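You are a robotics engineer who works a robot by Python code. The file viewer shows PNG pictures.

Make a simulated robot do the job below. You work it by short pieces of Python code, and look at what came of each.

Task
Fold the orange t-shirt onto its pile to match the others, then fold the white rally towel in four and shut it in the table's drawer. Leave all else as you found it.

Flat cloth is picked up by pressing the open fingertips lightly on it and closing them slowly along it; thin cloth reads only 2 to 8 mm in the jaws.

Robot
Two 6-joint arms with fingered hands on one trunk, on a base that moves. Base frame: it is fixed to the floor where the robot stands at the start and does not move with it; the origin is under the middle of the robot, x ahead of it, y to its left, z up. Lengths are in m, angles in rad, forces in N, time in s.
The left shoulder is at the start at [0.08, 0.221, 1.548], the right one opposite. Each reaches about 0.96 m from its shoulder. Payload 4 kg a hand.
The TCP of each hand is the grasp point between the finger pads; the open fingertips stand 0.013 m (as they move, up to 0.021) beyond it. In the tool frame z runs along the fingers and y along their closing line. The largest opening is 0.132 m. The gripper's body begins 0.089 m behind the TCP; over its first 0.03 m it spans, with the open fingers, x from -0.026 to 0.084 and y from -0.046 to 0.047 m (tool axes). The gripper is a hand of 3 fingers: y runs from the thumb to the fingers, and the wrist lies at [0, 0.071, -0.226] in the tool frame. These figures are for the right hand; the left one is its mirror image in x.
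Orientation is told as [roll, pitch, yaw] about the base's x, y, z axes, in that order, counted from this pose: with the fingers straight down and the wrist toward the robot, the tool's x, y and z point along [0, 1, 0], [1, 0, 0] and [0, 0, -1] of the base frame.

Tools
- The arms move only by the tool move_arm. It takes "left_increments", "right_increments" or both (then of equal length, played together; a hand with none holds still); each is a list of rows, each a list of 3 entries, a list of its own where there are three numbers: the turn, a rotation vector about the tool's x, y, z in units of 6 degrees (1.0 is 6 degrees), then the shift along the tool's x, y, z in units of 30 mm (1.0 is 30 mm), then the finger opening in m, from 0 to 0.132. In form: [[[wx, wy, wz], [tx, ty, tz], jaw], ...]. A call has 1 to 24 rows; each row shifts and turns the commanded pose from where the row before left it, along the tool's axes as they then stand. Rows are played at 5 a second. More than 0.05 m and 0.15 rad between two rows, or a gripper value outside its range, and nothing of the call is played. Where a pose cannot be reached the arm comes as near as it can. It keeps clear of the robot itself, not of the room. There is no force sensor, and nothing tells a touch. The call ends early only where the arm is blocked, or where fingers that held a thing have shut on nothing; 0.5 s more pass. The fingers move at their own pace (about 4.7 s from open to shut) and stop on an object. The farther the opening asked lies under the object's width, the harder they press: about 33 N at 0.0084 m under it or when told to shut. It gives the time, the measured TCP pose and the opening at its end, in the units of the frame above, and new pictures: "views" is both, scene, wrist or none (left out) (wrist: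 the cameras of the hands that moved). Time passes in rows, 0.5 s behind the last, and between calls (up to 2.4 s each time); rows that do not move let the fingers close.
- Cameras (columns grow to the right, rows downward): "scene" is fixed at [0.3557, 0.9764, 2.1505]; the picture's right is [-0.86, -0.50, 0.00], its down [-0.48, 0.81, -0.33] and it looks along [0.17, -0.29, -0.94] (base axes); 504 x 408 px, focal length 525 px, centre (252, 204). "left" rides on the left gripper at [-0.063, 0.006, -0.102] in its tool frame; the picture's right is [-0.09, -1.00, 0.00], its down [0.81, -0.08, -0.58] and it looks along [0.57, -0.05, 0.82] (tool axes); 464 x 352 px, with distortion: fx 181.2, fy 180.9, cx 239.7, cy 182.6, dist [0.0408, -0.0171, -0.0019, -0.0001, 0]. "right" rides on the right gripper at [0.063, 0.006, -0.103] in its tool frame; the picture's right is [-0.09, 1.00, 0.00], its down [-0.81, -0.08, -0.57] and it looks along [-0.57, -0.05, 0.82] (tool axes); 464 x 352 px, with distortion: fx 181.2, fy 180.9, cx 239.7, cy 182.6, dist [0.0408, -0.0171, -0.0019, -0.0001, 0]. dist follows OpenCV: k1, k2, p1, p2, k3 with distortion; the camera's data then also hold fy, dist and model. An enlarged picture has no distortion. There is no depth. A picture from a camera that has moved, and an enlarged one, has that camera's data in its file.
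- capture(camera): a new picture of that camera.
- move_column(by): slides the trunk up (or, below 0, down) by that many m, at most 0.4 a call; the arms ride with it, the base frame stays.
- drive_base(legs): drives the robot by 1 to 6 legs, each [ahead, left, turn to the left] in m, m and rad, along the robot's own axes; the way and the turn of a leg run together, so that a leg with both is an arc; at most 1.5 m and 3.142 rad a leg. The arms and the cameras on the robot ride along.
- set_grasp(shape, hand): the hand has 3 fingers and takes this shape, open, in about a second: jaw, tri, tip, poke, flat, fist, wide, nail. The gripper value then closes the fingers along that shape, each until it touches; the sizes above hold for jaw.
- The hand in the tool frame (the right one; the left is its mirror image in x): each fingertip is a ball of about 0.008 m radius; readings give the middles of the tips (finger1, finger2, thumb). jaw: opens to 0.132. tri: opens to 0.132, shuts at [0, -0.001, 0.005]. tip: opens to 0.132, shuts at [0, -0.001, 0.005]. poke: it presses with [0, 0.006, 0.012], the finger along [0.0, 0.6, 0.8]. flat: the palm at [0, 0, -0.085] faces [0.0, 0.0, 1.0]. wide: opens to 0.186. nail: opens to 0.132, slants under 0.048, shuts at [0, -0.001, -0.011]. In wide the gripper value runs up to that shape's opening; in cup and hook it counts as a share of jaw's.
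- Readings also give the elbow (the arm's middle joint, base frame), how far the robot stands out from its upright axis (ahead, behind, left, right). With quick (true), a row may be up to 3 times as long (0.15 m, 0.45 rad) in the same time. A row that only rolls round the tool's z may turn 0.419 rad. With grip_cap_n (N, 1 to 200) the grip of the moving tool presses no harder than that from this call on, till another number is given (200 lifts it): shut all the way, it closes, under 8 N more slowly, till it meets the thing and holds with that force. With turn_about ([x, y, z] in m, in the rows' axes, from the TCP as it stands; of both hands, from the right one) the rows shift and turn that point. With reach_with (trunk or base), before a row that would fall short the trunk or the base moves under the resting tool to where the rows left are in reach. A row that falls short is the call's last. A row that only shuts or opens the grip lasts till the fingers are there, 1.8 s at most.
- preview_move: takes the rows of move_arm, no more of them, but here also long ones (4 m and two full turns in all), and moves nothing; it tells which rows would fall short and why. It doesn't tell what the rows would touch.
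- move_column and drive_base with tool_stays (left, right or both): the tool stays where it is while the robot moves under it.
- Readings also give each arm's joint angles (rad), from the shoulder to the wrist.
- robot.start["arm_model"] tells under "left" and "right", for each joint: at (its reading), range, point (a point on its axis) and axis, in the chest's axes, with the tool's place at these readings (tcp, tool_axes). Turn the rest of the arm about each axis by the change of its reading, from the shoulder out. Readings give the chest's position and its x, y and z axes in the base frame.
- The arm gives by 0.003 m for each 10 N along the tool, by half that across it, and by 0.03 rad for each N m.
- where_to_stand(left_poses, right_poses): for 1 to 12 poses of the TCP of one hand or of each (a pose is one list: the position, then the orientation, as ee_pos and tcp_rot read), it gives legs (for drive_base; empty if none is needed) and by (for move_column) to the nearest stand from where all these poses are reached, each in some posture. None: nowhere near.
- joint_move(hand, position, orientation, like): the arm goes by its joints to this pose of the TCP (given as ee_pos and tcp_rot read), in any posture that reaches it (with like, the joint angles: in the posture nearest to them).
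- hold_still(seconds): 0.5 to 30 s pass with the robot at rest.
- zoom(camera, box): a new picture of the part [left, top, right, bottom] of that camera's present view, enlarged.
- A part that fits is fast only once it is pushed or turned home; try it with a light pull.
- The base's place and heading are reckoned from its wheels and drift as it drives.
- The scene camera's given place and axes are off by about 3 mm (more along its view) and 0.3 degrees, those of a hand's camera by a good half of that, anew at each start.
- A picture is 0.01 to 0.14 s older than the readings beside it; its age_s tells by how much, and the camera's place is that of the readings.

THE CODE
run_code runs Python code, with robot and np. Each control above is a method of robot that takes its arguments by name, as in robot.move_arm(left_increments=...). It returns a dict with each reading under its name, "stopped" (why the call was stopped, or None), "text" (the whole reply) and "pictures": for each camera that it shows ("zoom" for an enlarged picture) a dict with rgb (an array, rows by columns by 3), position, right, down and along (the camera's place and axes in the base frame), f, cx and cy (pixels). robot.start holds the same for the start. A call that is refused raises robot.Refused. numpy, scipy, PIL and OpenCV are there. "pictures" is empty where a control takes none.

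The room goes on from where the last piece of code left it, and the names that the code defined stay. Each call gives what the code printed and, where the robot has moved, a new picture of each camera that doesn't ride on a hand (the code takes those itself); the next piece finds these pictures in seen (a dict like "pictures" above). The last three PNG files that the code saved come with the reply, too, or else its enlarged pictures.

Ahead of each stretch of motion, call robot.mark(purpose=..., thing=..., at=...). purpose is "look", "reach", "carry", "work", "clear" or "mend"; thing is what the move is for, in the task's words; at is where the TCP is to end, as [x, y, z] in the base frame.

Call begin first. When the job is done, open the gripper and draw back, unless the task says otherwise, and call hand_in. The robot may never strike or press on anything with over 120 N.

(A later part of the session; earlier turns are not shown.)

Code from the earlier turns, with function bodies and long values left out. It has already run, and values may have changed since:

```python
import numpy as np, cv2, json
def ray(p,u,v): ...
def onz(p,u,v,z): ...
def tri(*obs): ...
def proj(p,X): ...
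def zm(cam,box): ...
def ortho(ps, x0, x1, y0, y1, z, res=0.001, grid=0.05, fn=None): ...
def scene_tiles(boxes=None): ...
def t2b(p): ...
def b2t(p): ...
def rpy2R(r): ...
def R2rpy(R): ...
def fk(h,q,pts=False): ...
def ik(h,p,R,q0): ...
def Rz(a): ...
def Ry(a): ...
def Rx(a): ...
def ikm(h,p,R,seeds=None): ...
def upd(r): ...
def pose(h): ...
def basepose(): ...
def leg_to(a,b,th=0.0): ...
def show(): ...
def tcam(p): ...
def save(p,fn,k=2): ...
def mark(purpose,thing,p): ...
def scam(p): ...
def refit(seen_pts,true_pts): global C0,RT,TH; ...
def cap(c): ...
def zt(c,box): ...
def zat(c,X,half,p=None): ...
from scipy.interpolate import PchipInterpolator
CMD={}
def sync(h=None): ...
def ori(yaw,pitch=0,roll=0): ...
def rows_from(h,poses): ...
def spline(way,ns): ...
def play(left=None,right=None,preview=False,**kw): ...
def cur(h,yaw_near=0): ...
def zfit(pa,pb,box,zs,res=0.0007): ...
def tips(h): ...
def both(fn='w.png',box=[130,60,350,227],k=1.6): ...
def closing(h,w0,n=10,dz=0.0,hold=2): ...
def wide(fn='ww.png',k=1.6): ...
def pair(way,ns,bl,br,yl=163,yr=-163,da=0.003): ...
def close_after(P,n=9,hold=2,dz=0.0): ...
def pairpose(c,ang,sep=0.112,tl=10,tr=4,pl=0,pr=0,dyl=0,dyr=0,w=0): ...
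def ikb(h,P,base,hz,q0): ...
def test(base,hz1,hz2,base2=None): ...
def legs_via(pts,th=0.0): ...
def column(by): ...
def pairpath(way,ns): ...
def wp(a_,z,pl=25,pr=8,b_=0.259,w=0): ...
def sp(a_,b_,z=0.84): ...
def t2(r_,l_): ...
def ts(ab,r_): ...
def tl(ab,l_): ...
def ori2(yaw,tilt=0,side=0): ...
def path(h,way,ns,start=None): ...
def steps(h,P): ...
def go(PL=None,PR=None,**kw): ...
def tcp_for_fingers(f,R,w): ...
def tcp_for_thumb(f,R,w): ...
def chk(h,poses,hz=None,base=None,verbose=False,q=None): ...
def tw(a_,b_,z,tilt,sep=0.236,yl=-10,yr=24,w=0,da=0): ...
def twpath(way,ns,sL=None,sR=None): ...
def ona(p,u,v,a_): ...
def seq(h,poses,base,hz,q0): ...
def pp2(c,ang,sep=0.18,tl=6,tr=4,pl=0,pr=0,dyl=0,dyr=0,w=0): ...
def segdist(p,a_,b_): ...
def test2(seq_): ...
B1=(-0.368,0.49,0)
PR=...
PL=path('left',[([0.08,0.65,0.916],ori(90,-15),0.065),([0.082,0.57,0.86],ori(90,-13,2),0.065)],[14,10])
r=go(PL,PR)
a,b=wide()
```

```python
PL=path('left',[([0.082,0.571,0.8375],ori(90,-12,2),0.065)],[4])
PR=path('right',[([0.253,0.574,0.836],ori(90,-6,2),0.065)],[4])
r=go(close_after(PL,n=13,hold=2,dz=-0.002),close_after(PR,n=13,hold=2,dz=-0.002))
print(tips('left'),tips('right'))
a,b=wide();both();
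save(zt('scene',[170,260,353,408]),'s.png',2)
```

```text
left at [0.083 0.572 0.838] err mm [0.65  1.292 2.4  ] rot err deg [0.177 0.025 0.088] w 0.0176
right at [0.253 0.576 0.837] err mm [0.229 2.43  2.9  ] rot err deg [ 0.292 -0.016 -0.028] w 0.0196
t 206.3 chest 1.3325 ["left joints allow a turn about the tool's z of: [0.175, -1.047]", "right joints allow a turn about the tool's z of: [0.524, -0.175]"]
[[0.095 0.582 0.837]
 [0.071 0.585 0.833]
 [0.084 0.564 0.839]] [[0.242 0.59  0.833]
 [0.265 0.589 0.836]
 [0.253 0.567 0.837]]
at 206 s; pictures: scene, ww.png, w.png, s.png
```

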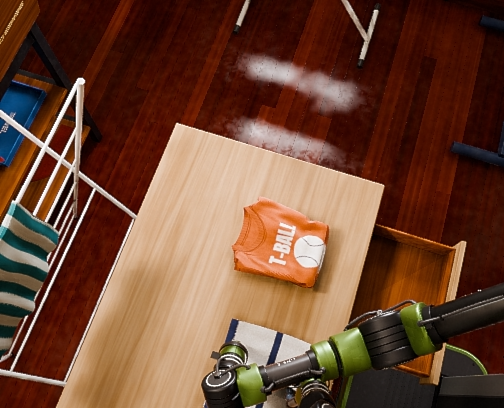

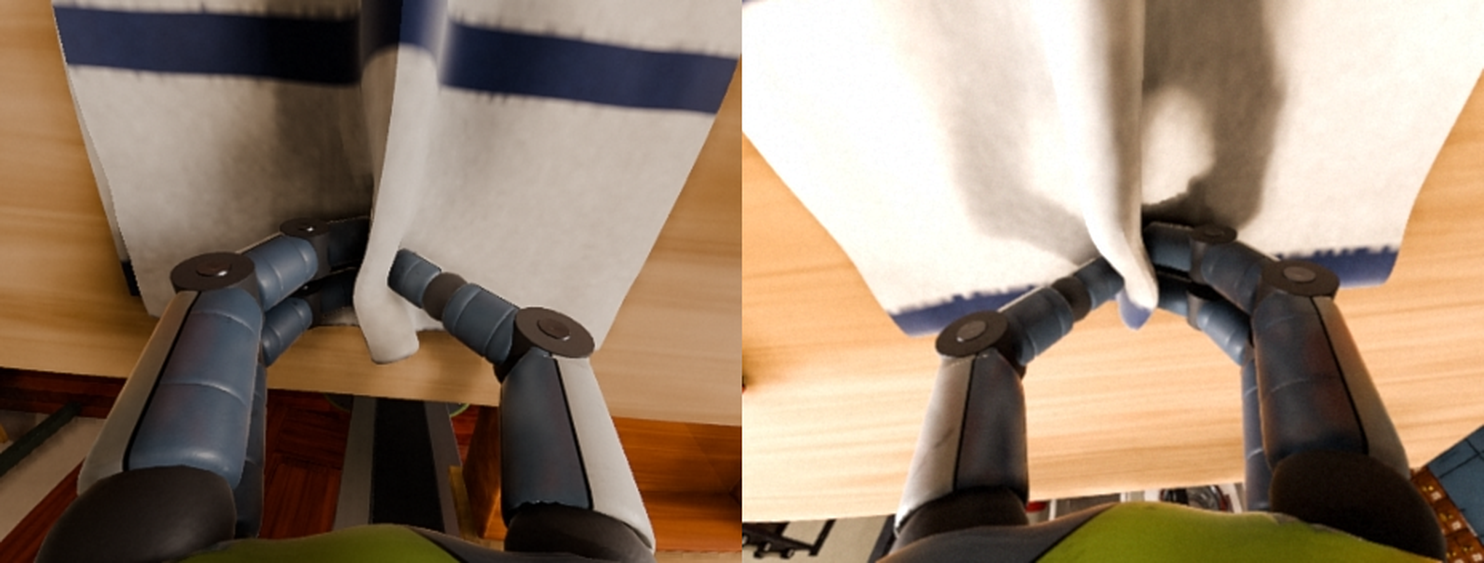

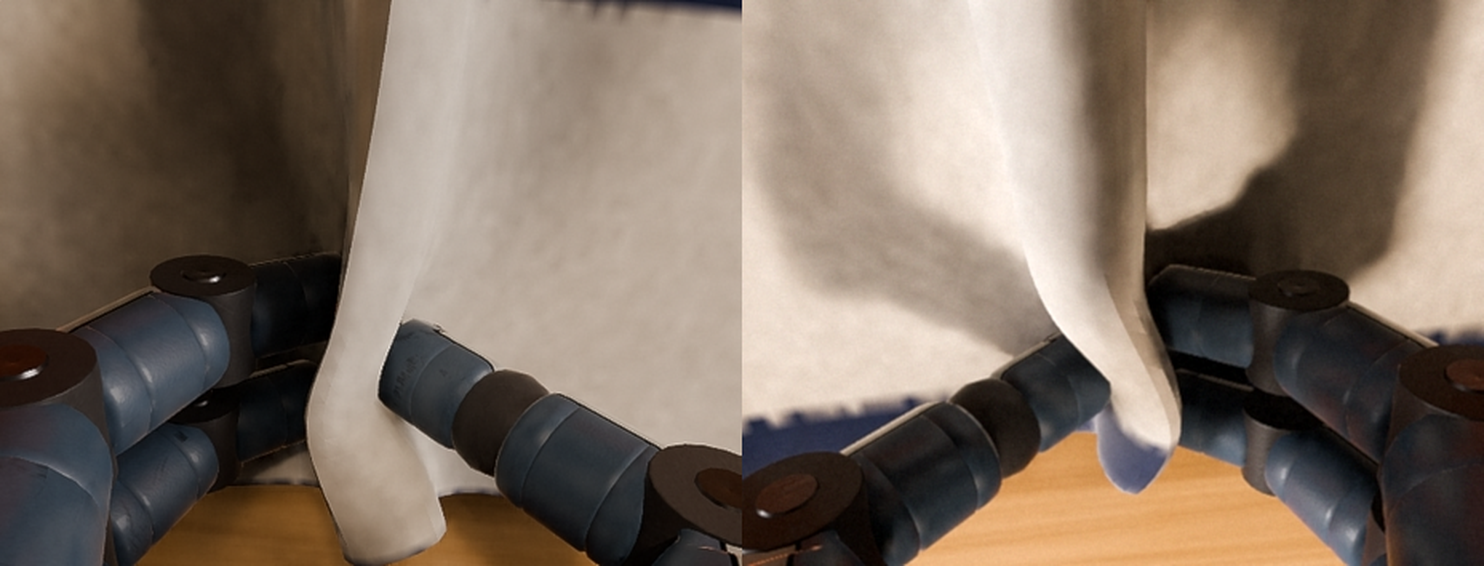

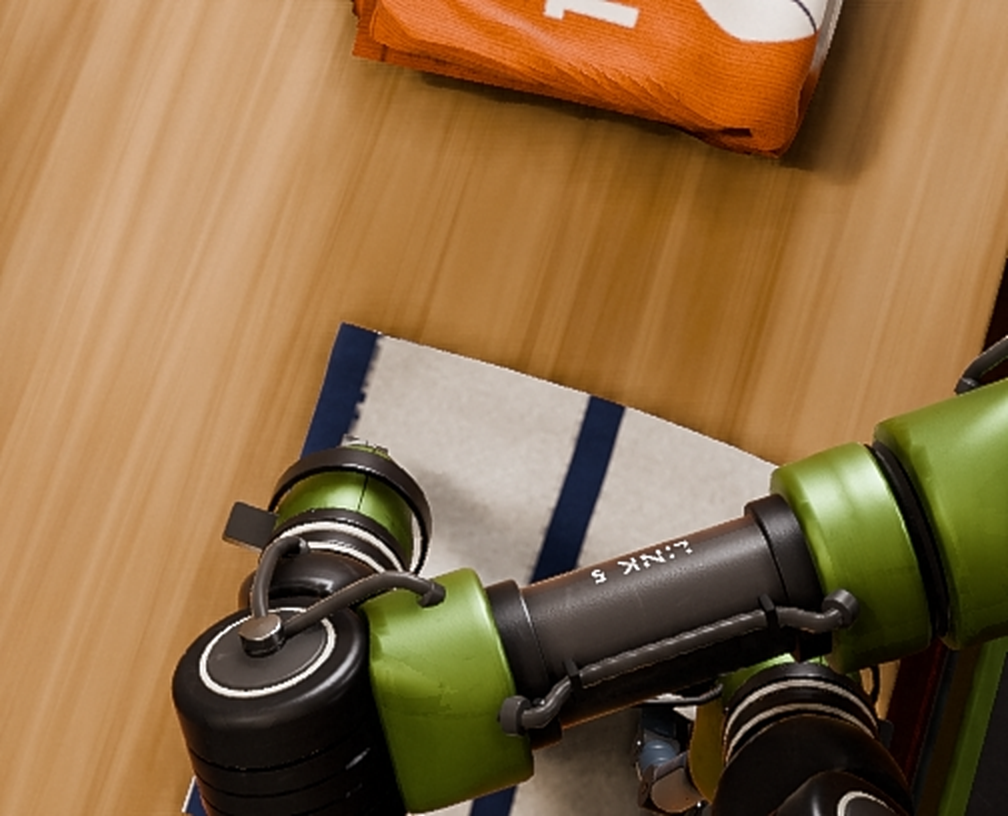

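```python
mark('work','white rally towel',[0.253,0.574,1.04])
column(0.205)
a,b=wide()
save(zt('scene',[140,250,335,408]),'s.png',2)
both('w.png',[120,30,360,212]);
```

```text
left [0.083 0.572 1.039] [-11.918  -2.005  90.087] w 0.0162 q [-0.234 -0.11   0.     2.094  0.595 -1.607  1.866]
right [0.254 0.575 1.037] [-5.901 -2.005 89.972] w 0.0184 q [-0.627  0.763  0.     0.84  -0.613 -1.895 -1.018]
base [-0.363  0.491  0.   ] chest z 1.5371 t 209.3 stopped None
at 211 s; pictures: scene, ww.png, s.png, w.png
```

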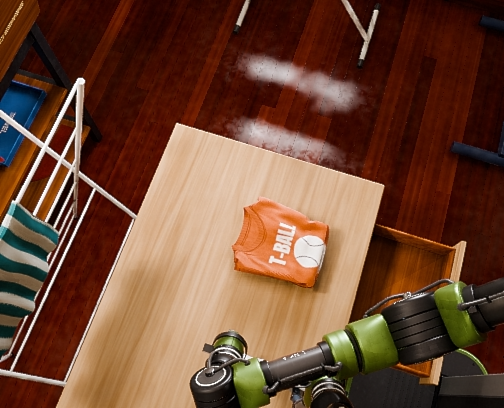

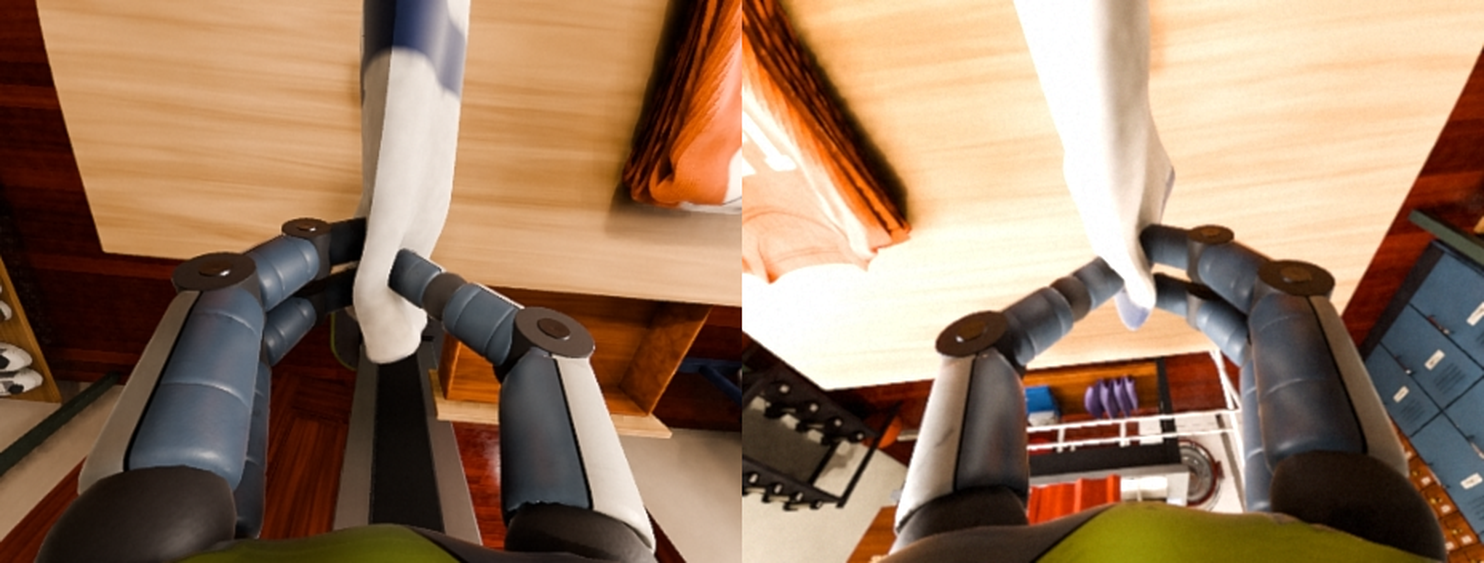

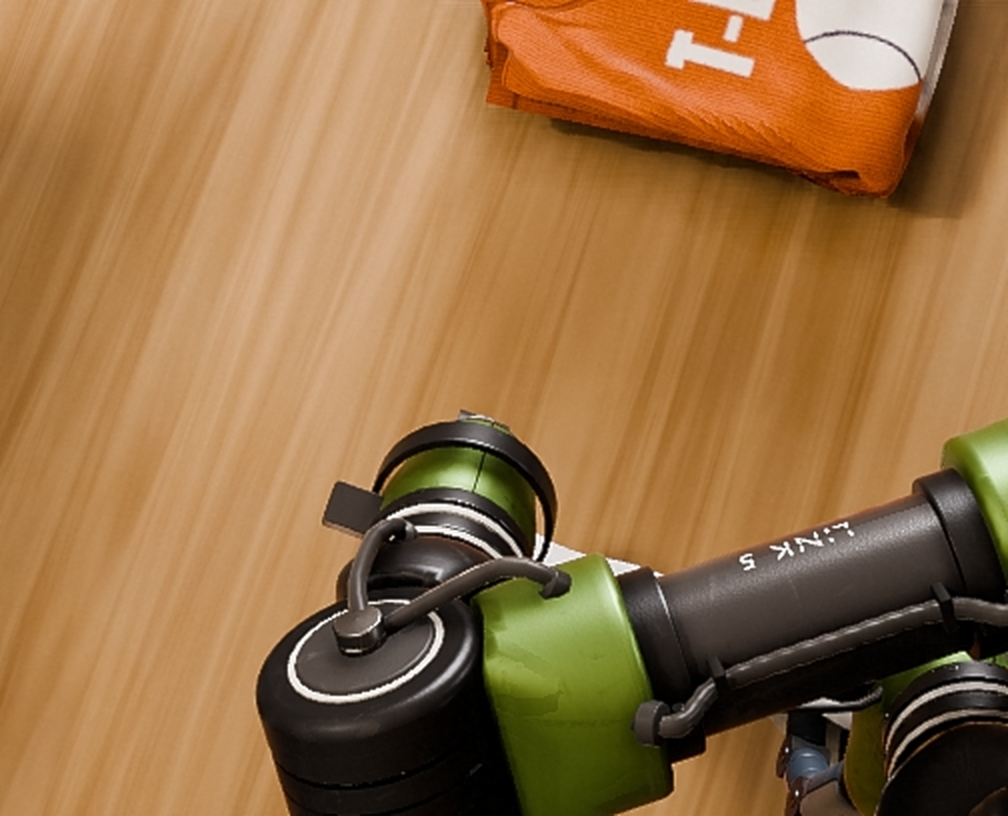

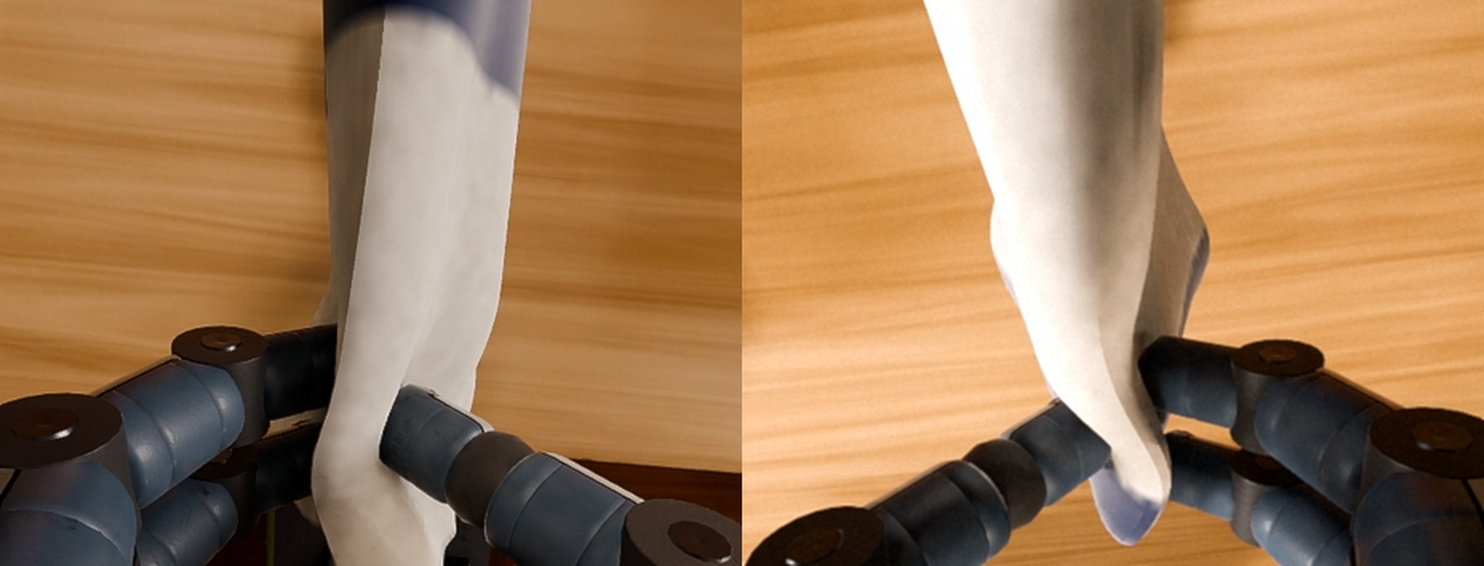

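```python
def pairpath2(way,ns):
    "rows: a,b,z,ang,sep,tl,tr,pl,pr,dyl,dyr,w"
    way=np.array(way,float);t=np.r_[0,np.cumsum(ns)];f=PchipInterpolator(t,way,axis=0);L=[];R=[]
    for v in f(np.arange(1,t[-1]+1)):
        l,r_=pp2(v[:3],*v[3:]);L.append(l);R.append(r_)
    return L,R
c=(CMD['left'][0]+CMD['right'][0])/2;print(c,CMD['left'][0],CMD['right'][0])
V0=[c[0],c[1],c[2],1,0.171,12,-6,2,2,-1,-1,0]
V1=[0.12,0.535,0.985,-40,0.171,10,-2,22,24,0,0,0]
V2=[0.0,0.466,0.96,-90,0.171,8,4,30,30,0,0,0]
PL,PR=pairpath2([V0,V1,V2],[8,9])
chk('left',PL);chk('right',PR)
mark('carry','white rally towel',[-0.157,0.18,0.96])
r=go(PL,PR)
B2=(-0.52,0.29,0)
r=upd(robot.drive_base(legs=[leg_to(*B2)]));show()
sync();CMD['left'][2]=CMD['right'][2]=0
a,b=wide()
sz=zt('scene',[300,190,504,400]);save(sz,'s.png',2)
```

```text
[0.168 0.573 1.04 ] [0.082 0.571 1.04 ] [0.253 0.574 1.039]
left hz None max err 0.0000 min margin 0.16 last q [-0.496 -0.309  0.     2.048  0.187 -1.843  0.457]
right hz None max err 0.0017 min margin 0.00 last q [-0.395 -0.346  0.     2.08   0.123 -1.876  0.383]
left at [-0.     0.551  0.959] err mm [-0.027 -0.931 -0.7  ] rot err deg [-0.068 -0.08  -0.021] w 0.0136
right at [-0.     0.381  0.96 ] err mm [-0.025  0.248 -0.4  ] rot err deg [-0.09  -0.195  0.138] w 0.0148
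t 214.7 chest 1.537 ["left joints allow a turn about the tool's z of: [3.491, -2.269]", "right joints allow a turn about the tool's z of: [2.269, -3.491]"]
left [-0.152  0.355  0.959] [ -8.079 -29.794   0.476] w 0.0136 q [-0.497 -0.312  0.     2.051  0.19  -1.843  0.461]
right [-0.151  0.184  0.96 ] [  4.011 -30.08    0.476] w 0.0148 q [-0.401 -0.351  0.     2.084  0.12  -1.871  0.386]
base [-0.513  0.293 -0.001] chest z 1.5371 t 217.0 stopped None
at 218 s; pictures: scene, ww.png, s.png
```

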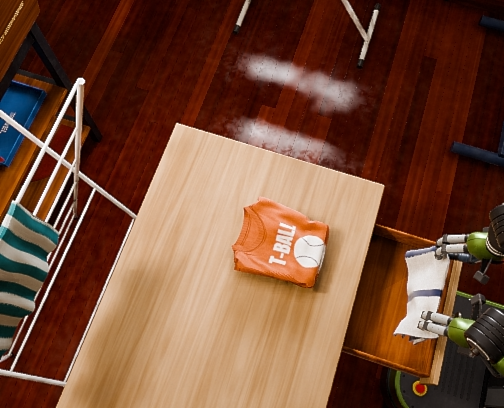

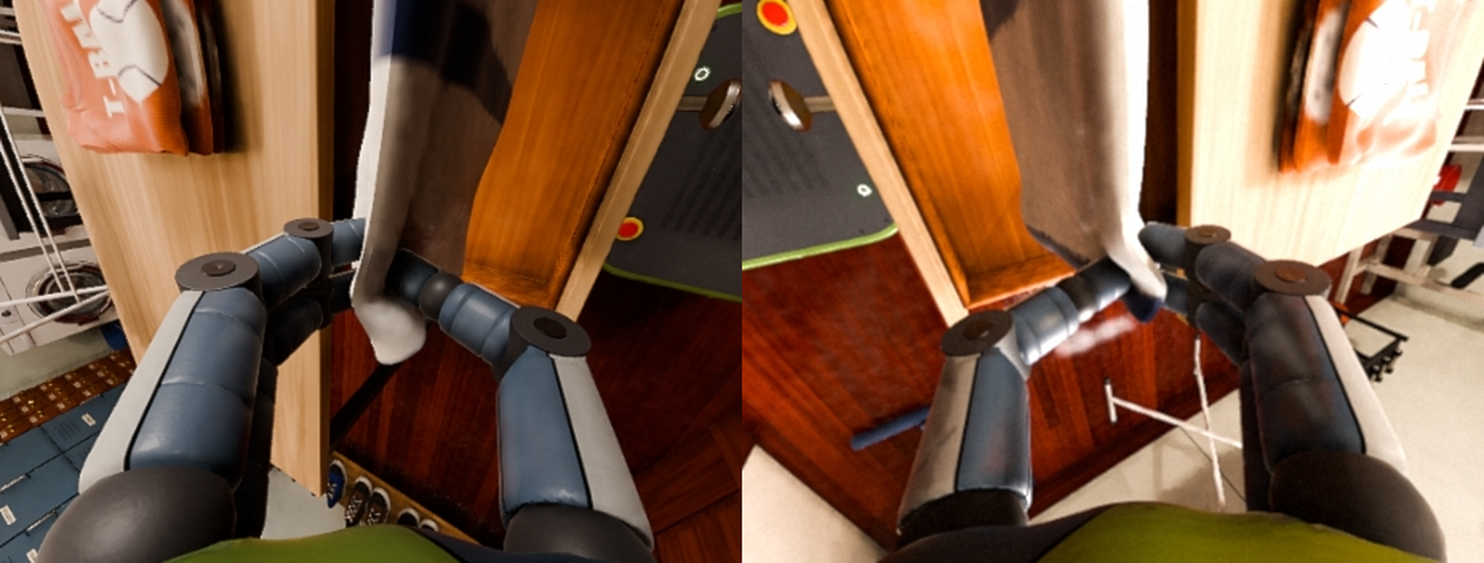

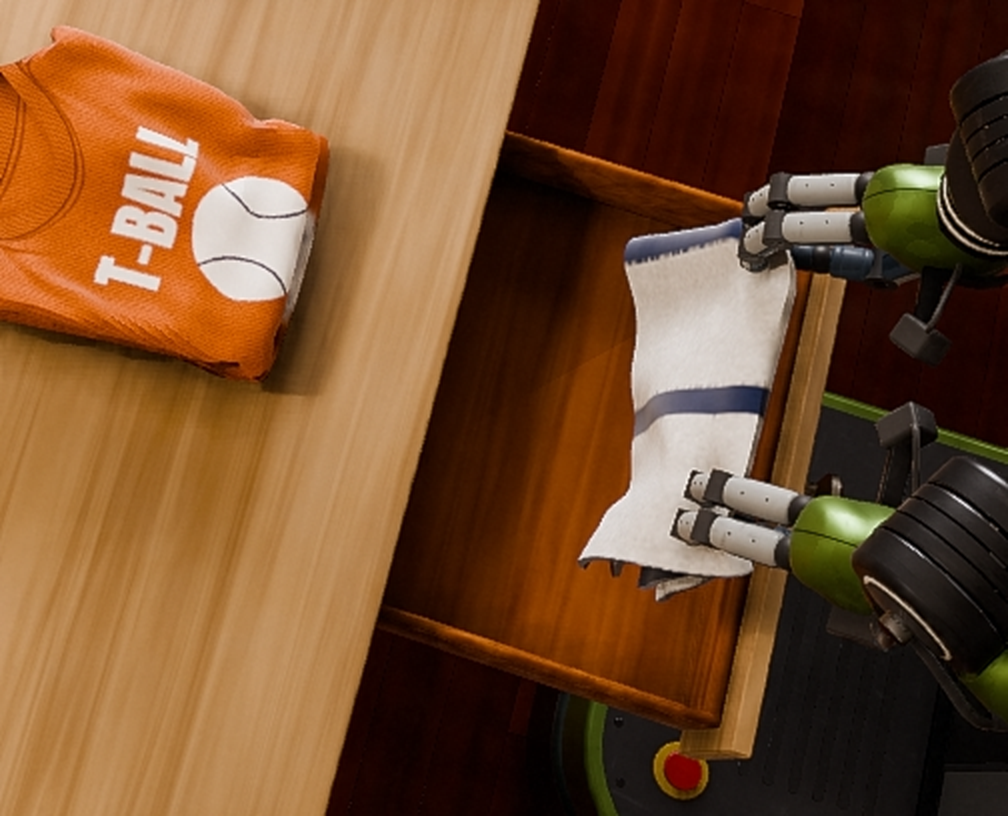

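```python
for uv in [(627,243),(633,440),(583,562),(615,572),(642,583),(657,597)]:print(uv,onz(sz,uv[0]/2,uv[1]/2,0.85))
print('R: inner front-right rim',onz(b,(968-742)/1.6,306/1.6,0.77),'table edge',onz(b,(1193-742)/1.6,100/1.6,0.82),'knob',onz(b,(790-742)/1.6,105/1.6,0.731))
print('L: inner front-left rim',onz(a,553/1.6,305/1.6,0.77),'table edge',onz(a,320/1.6,100/1.6,0.82),'knob',onz(a,722/1.6,104/1.6,0.731))
print('near half bottom',onz(a,472/1.6,200/1.6,0.85),onz(b,(1020-742)/1.6,210/1.6,0.85))
print('knob tri',tri((a,722/1.6,104/1.6),(b,(790-742)/1.6,105/1.6)))
save(zt('scene',[385,300,455,357]),'a.png',2)
```

```text
(627, 243) [-0.09   0.175  0.85 ]
(633, 440) [-0.122  0.3    0.85 ]
(583, 562) [-0.109  0.383  0.85 ]
(615, 572) [-0.13   0.383  0.85 ]
(642, 583) [-0.147  0.384  0.85 ]
(657, 597) [-0.158  0.39   0.85 ]
R: inner front-right rim [-0.226  0.097  0.77 ] table edge [0.003 0.247 0.82 ] knob [-0.28   0.265  0.731]
L: inner front-left rim [-0.235  0.425  0.77 ] table edge [-0.002  0.281  0.82 ] knob [-0.286  0.261  0.731]
near half bottom [-0.157  0.335  0.85 ] [-0.168  0.193  0.85 ]
knob tri (array([-0.278,  0.264,  0.751]), [0.0028974597692888195, 0.002897459769288903])
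at 218 s; pictures: a.png
```

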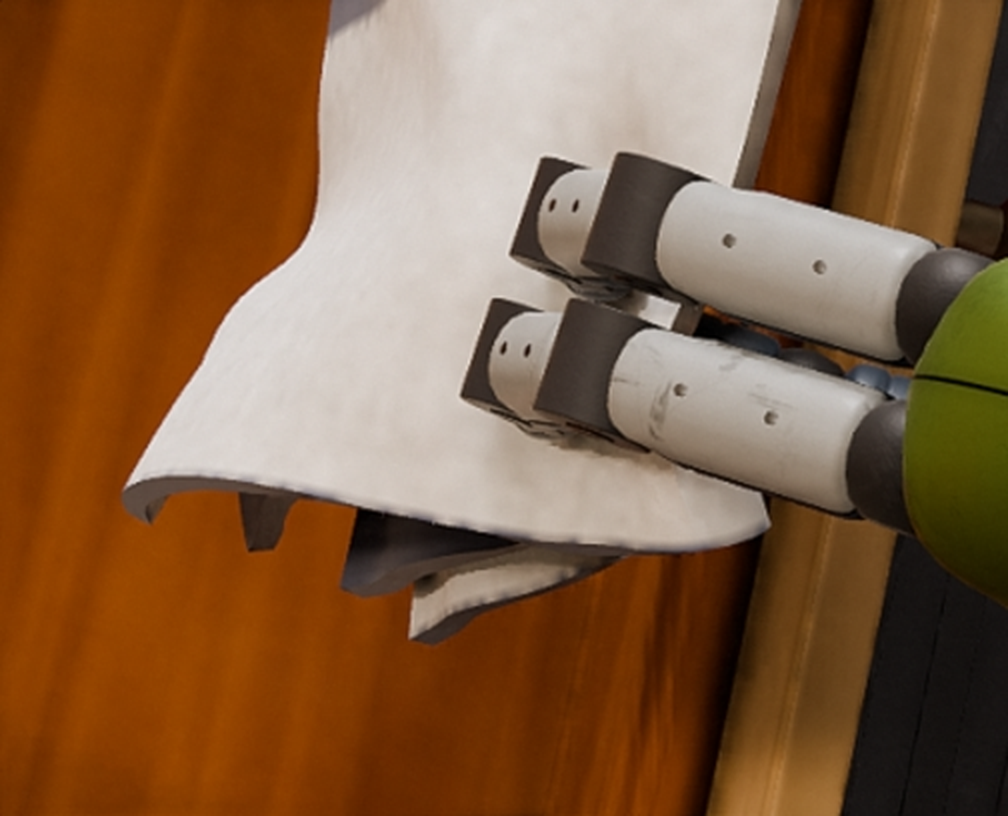

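```python
c=(CMD['left'][0]+CMD['right'][0])/2
def vd(a_,z,pt,w=0,b_=0.265):return [a_,b_,z,-90,0.171,8,4,pt,pt,0,0,w]
V0=[c[0],c[1],c[2],-90,0.171,8,4,30,30,0,0,0]
mark('carry','white rally towel',[-0.035,0.18,0.722])
PL,PR=pairpath2([V0,vd(-0.182,0.875,15),vd(-0.20,0.812,2),vd(-0.182,0.796,0),vd(-0.125,0.782,2)],[5,5,3,5])
chk('left',PL);chk('right',PR)
r=go(PL,PR)
a,b=wide()
sz=zt('scene',[330,210,504,390]);save(sz,'s.png',2)
```

```text
left hz None max err 0.0000 min margin 0.12 last q [-0.333  0.16   0.     1.014  0.314 -1.78   0.244]
right hz None max err 0.0000 min margin 0.06 last q [-0.245  0.12   0.     1.073  0.211 -1.83   0.21 ]
left at [-0.123  0.351  0.781] err mm [ 1.501  0.874 -0.7  ] rot err deg [0.092 0.396 0.193] w 0.0132
right at [-0.124  0.181  0.782] err mm [ 1.195  1.611 -0.4  ] rot err deg [-0.276  0.109  0.009] w 0.0136
t 221.9 chest 1.537 ["left joints allow a turn about the tool's z of: [3.316, -2.618]", "right joints allow a turn about the tool's z of: [2.618, -3.142]"]
at 222 s; pictures: scene, ww.png, s.png
```

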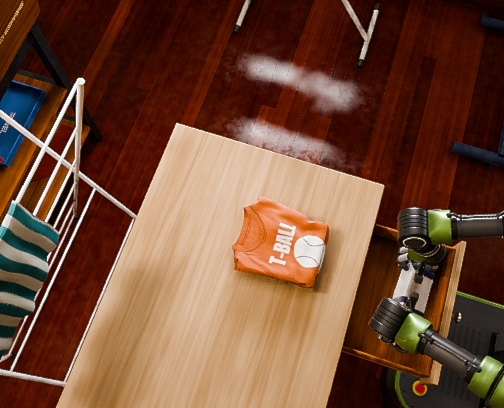

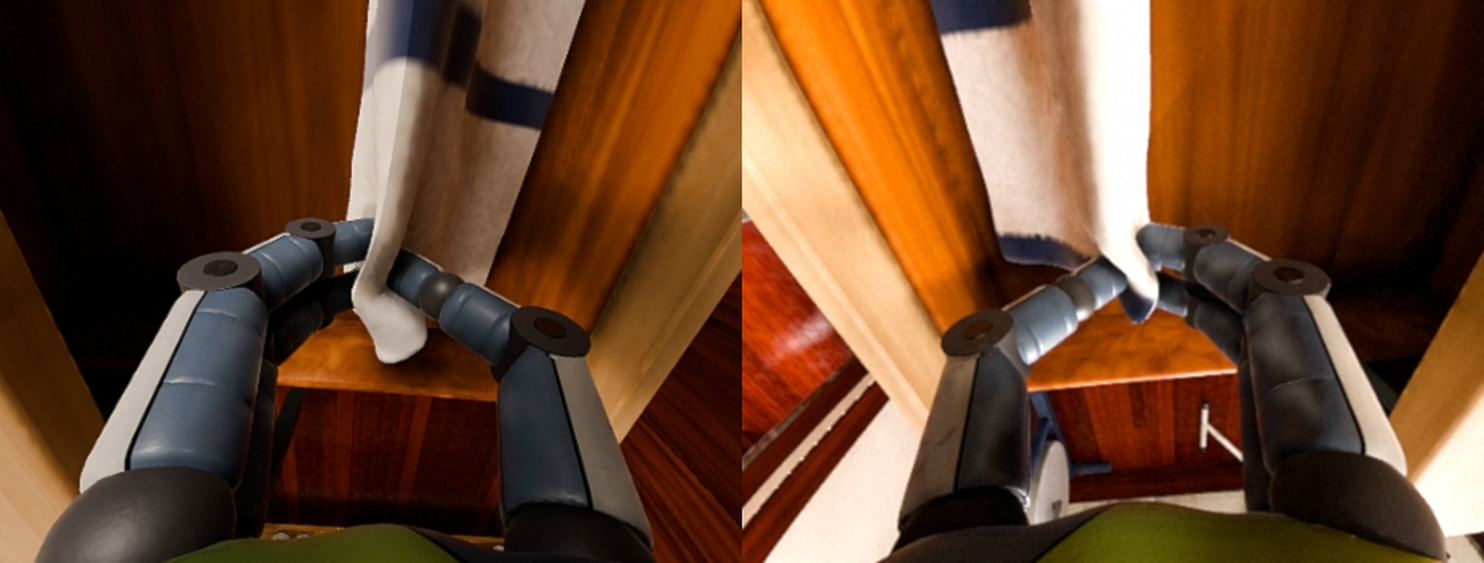

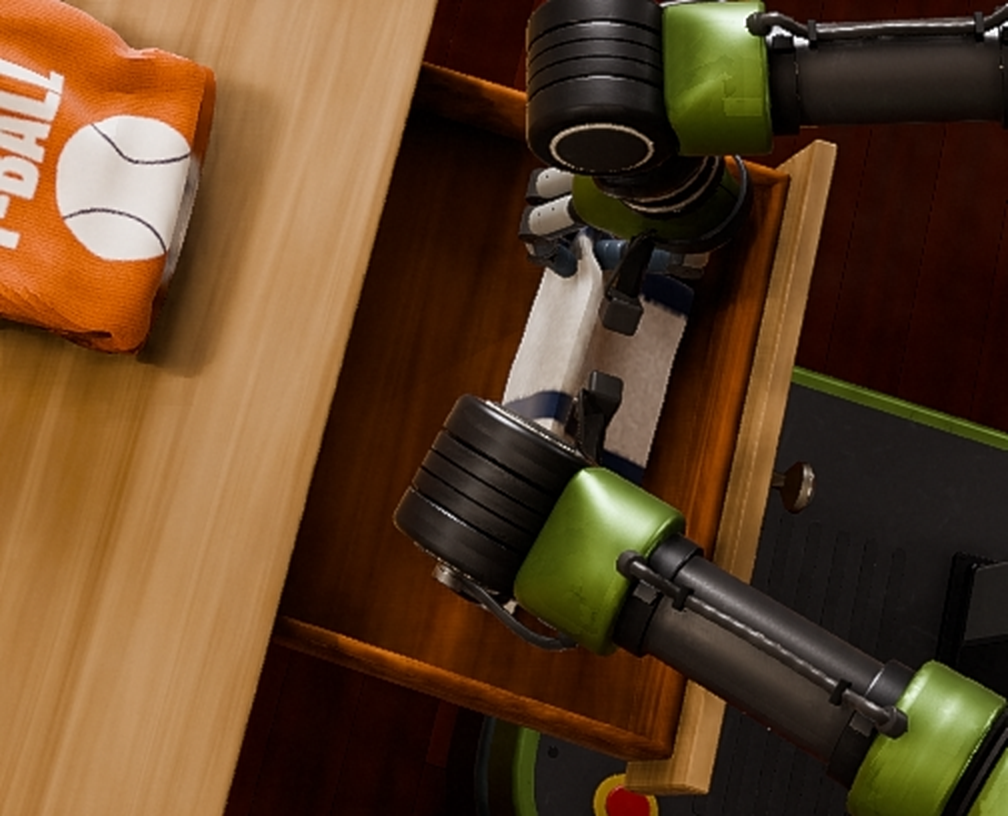

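```python
pl_,Rl_=pose('left')
for nm,uv in (('knuckle w14',(218,270)),('knuckle w39',(155,272)),('dist joint w14',(310,228)),('dist joint w39',(257,224)),('thumb knuckle w14',(548,328)),('thumb knuckle w39',(588,340))):
    o,d=ray(a,uv[0]/1.6,uv[1]/1.6);o=Rl_.T@(o-pl_);d=Rl_.T@d
    xx_=-0.023 if 'thumb' not in nm else -0.012
    print(nm,o+d*(xx_-o[0])/d[0])
print('near edge',onz(a,545/1.6,125/1.6,0.70),onz(b,(985-742)/1.6,190/1.6,0.70))
print('far bulge',onz(a,352/1.6,170/1.6,0.72),onz(b,(1150-742)/1.6,150/1.6,0.72))
both('w.png',[150,60,350,212]);
```

```text
knuckle w14 [-0.023  0.043 -0.041]
knuckle w39 [-0.023  0.055 -0.044]
dist joint w14 [-0.023  0.027 -0.012]
dist joint w39 [-0.023  0.044 -0.012]
thumb knuckle w14 [-0.012 -0.045 -0.041]
thumb knuckle w39 [-0.012 -0.054 -0.045]
near edge [-0.207  0.287  0.7  ] [-0.206  0.205  0.7  ]
far bulge [-0.102  0.318  0.72 ] [-0.105  0.22   0.72 ]
at 222 s; pictures: w.png
```

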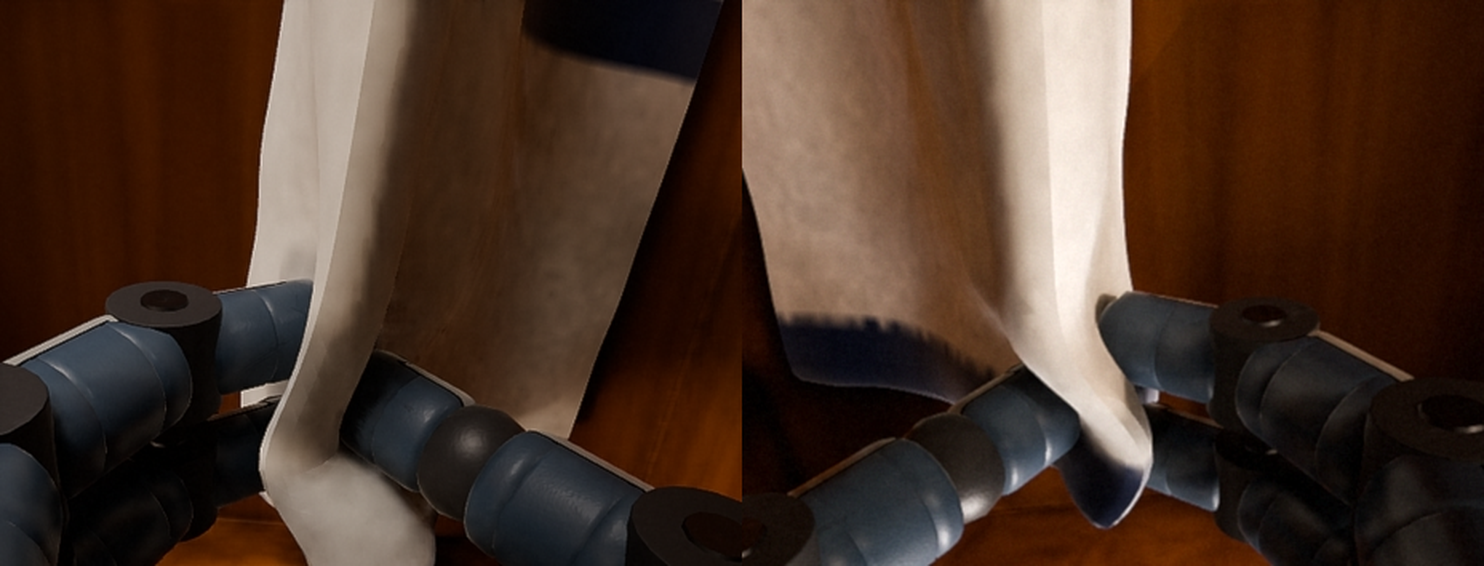

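```python
PL,PR=pairpath2([vd(-0.125,0.782,2),vd(-0.085,0.762,12),vd(-0.058,0.742,22),vd(-0.041,0.724,28)],[4,3,4])
chk('left',PL);chk('right',PR)
r=go(PL,PR)
a,b=wide()
sz=zt('scene',[330,210,504,390]);save(sz,'s.png',2)
print('near edge',tips('left'))
```

```text
left hz None max err 0.0000 min margin 0.27 last q [-0.357  0.21   0.     0.761  0.193 -1.144  0.178]
right hz None max err 0.0000 min margin 0.22 last q [-0.258  0.155  0.     0.843  0.114 -1.192  0.171]
left at [-0.04   0.351  0.724] err mm [1.359 0.761 0.   ] rot err deg [-0.17  -0.075  0.099] w 0.0128
right at [-0.04   0.181  0.724] err mm [1.247 1.452 0.4  ] rot err deg [-0.243 -0.018  0.175] w 0.013
t 224.8 chest 1.5371 ["left joints allow a turn about the tool's z of: [3.316, -2.443]", "right joints allow a turn about the tool's z of: [2.618, -3.316]"]
near edge [[-0.032  0.339  0.727]
 [-0.029  0.362  0.723]
 [-0.047  0.352  0.721]]
at 225 s; pictures: scene, ww.png, s.png
```

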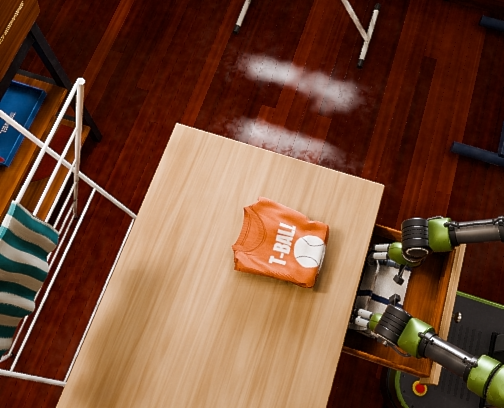

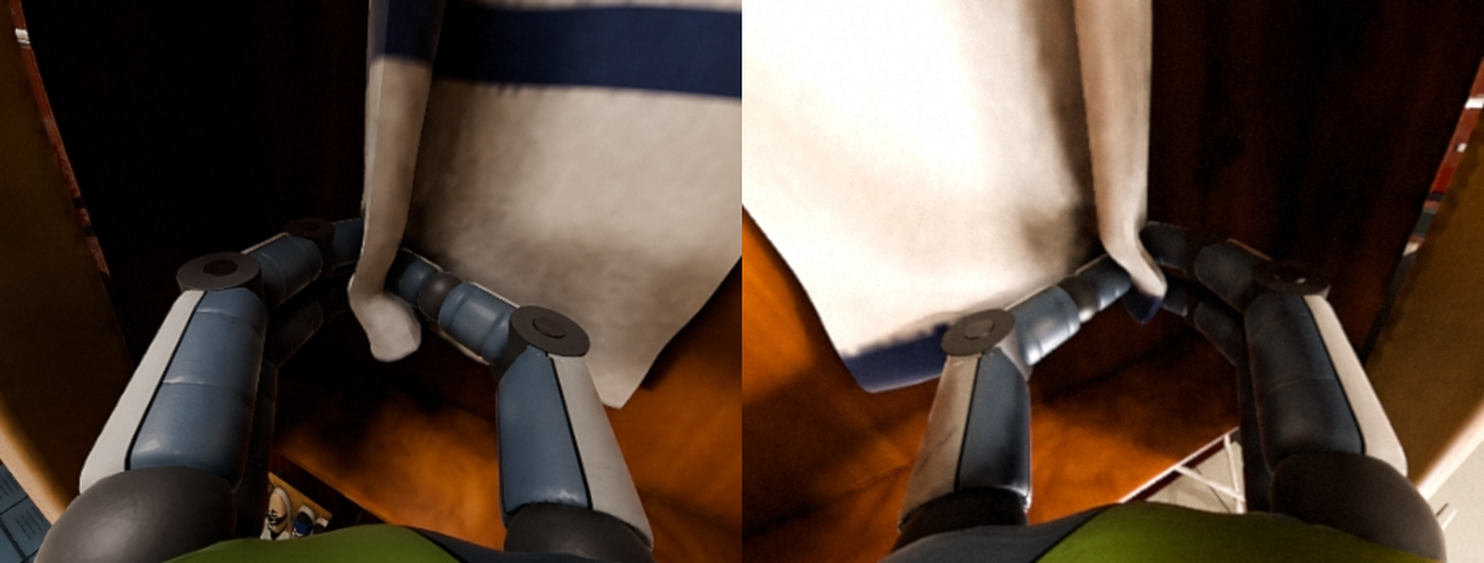

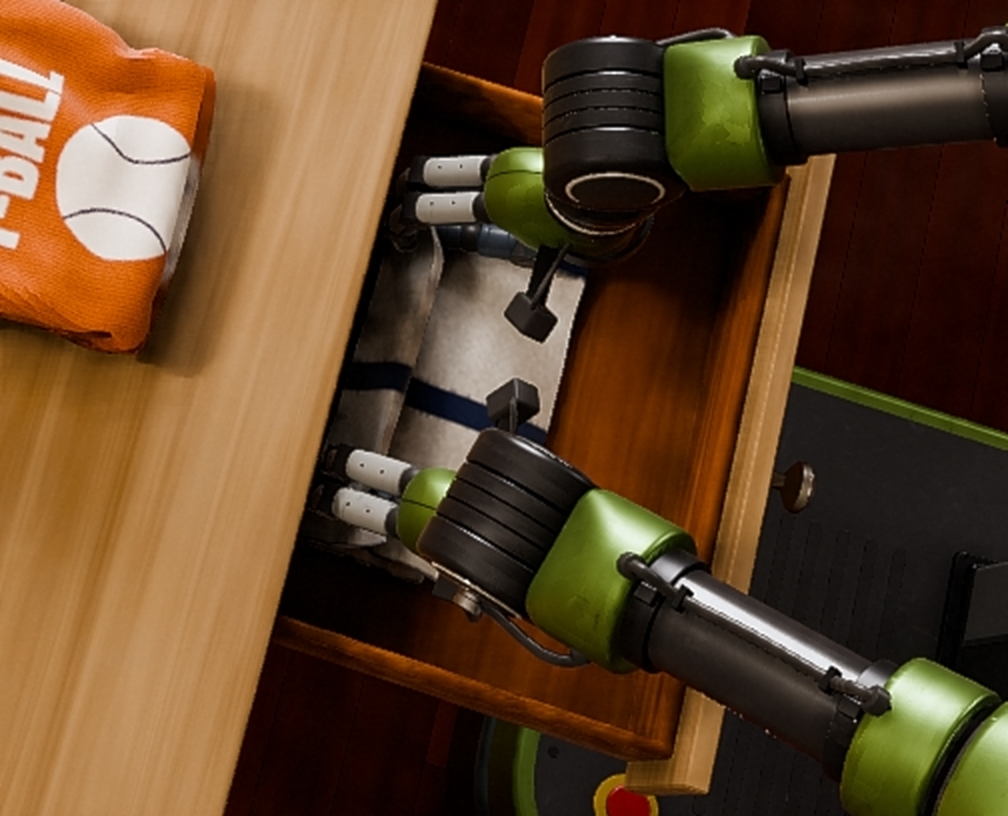

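```python
import inspect
show()
z=robot.zoom(camera='scene',box=[300,190,504,400])
```

```text
left [-0.04   0.351  0.724] [ -8.193 -28.075   0.19 ] w 0.0128 q [-0.358  0.199  0.     0.782  0.194 -1.148  0.182]
right [-0.04   0.181  0.724] [  3.724 -28.018   0.304] w 0.013 q [-0.262  0.147  0.     0.86   0.108 -1.199  0.175]
base [-0.513  0.293 -0.001] chest z 1.5371 t 224.8 stopped None
at 225 s; pictures: 387_zoom.png
```

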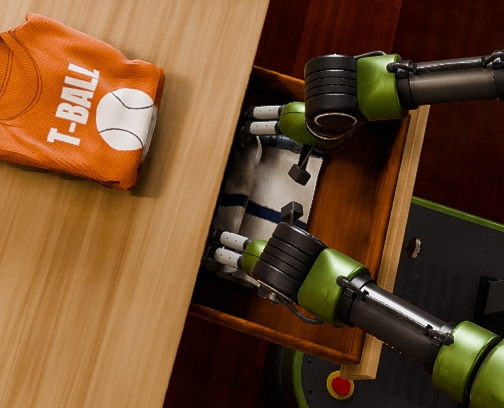

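```python
mark('clear','white rally towel',[-0.11,0.18,0.86])
PL,PR=pairpath2([vd(-0.041,0.724,28), vd(-0.044,0.724,28,0.02), vd(-0.05,0.726,28,0.04)],[3,4])
go(PL,PR)
show()
print(tips('left'),tips('right'))
pl=cap('left');pr=cap('right')
save(pl,'l.png');save(pr,'r.png')
z=robot.zoom(camera='scene',box=[330,210,504,390]);save(z['pictures']['zoom'],'z.png',1.5)
```

```text
left at [-0.046  0.351  0.729] err mm [4.25 0.54 3.1 ] rot err deg [-0.271 -0.19   0.159] w 0.0426
right at [-0.046  0.181  0.73 ] err mm [3.891 1.494 3.7  ] rot err deg [-0.294 -0.076  0.148] w 0.0428
t 226.8 chest 1.5372 ["left joints allow a turn about the tool's z of: [3.316, -2.443]", "right joints allow a turn about the tool's z of: [2.618, -3.316]"]
left [-0.046  0.351  0.729] [ -8.308 -28.19    0.304] w 0.0426 q [-0.363  0.162  0.     0.848  0.192 -1.176  0.194]
right [-0.046  0.181  0.73 ] [  3.667 -28.075   0.304] w 0.0428 q [-0.269  0.113  0.     0.923  0.108 -1.225  0.185]
base [-0.513  0.293 -0.001] chest z 1.5372 t 226.8 stopped None
[[-0.019  0.337  0.739]
 [-0.017  0.362  0.737]
 [-0.072  0.351  0.712]] [[-0.019  0.194  0.738]
 [-0.019  0.17   0.736]
 [-0.072  0.182  0.712]]
at 227 s; pictures: scene, l.png, r.png, z.png
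```

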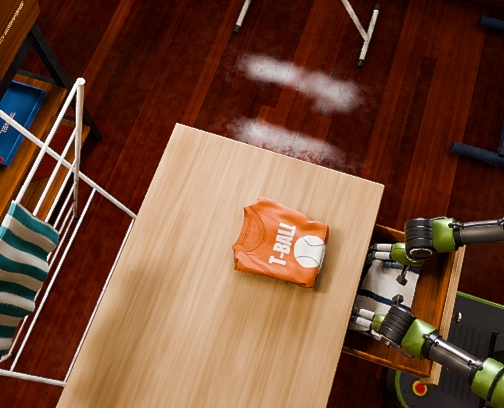

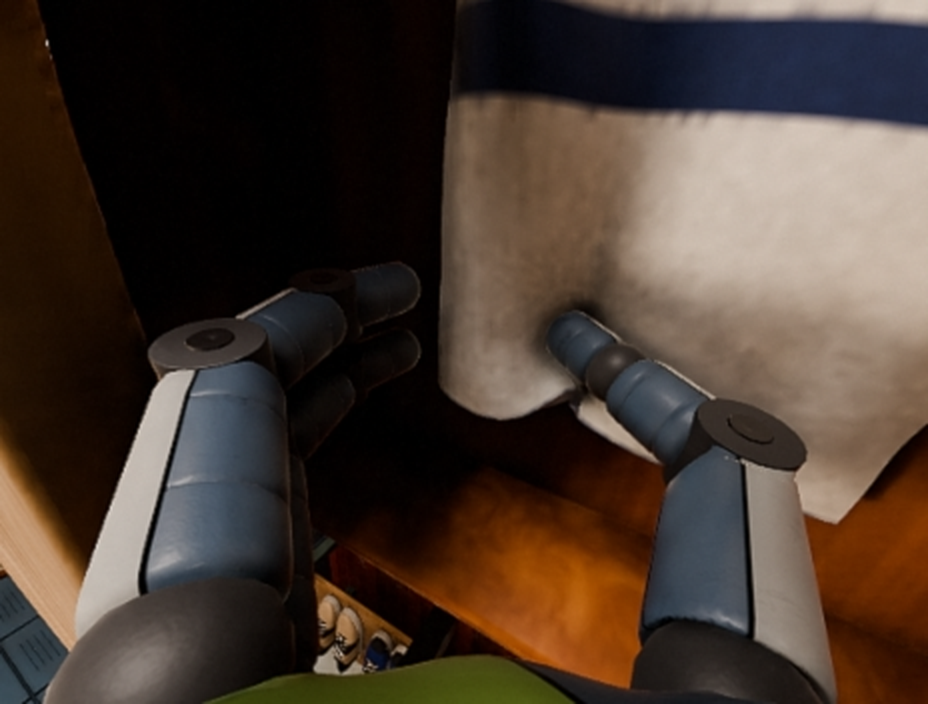

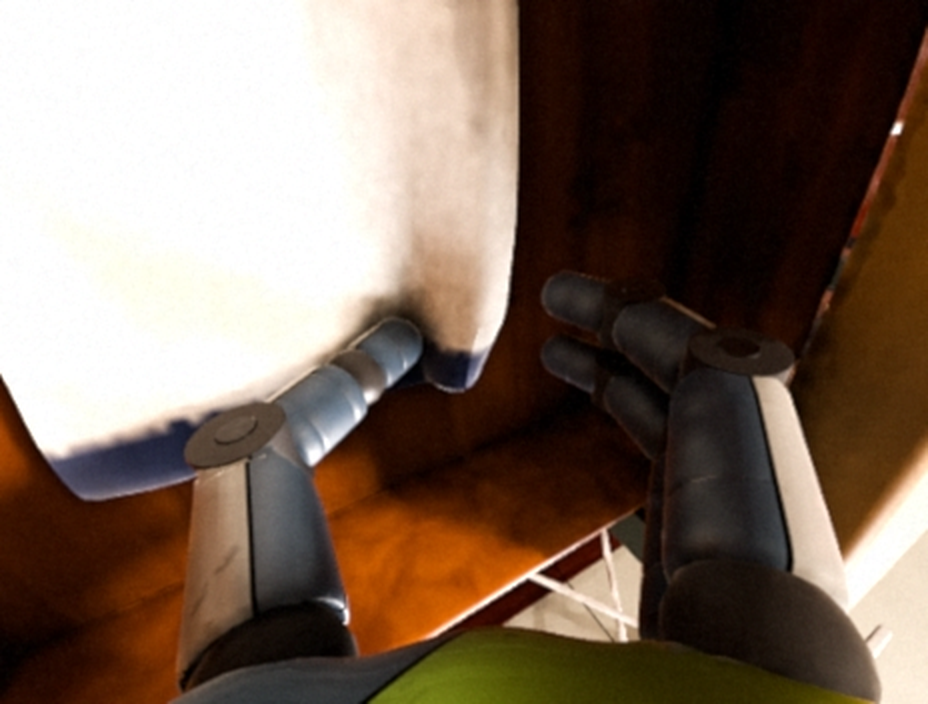

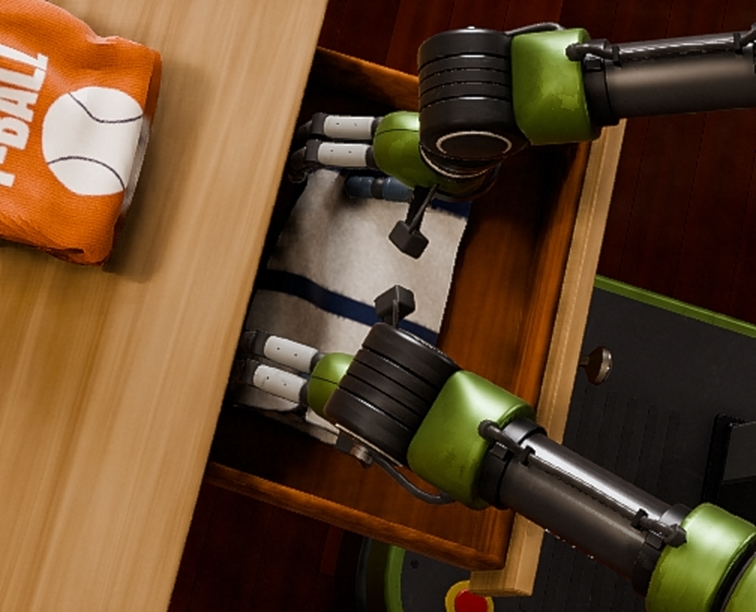

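```python
PL,PR=pairpath2([vd(-0.05,0.726,28,0.04), vd(-0.056,0.76,28,0.04), vd(-0.11,0.86,28,0.04)],[2,4])
go(PL,PR)
show()
pl=cap('left');pr=cap('right')
save(pl,'l.png');save(pr,'r.png')
z=robot.zoom(camera='scene',box=[330,210,504,390]);save(z['pictures']['zoom'],'z.png',1.5)
```

```text
left at [-0.109  0.352  0.859] err mm [ 0.998  1.402 -0.6  ] rot err deg [-0.069 -0.075  0.153] w 0.039
right at [-0.109  0.18   0.86 ] err mm [1.124 0.908 0.2  ] rot err deg [-0.294 -0.076  0.148] w 0.0392
t 228.7 chest 1.537 ["left joints allow a turn about the tool's z of: [3.491, -2.443]", "right joints allow a turn about the tool's z of: [2.618, -3.491]"]
left [-0.109  0.352  0.859] [ -8.079 -28.075   0.19 ] w 0.039 q [-0.433 -0.171  0.     1.644  0.187 -1.62   0.346]
right [-0.109  0.18   0.86 ] [  3.667 -28.075   0.304] w 0.0392 q [-0.323 -0.211  0.     1.688  0.112 -1.658  0.286]
base [-0.513  0.293 -0.001] chest z 1.537 t 228.7 stopped None
at 229 s; pictures: scene, l.png, r.png, z.png
```

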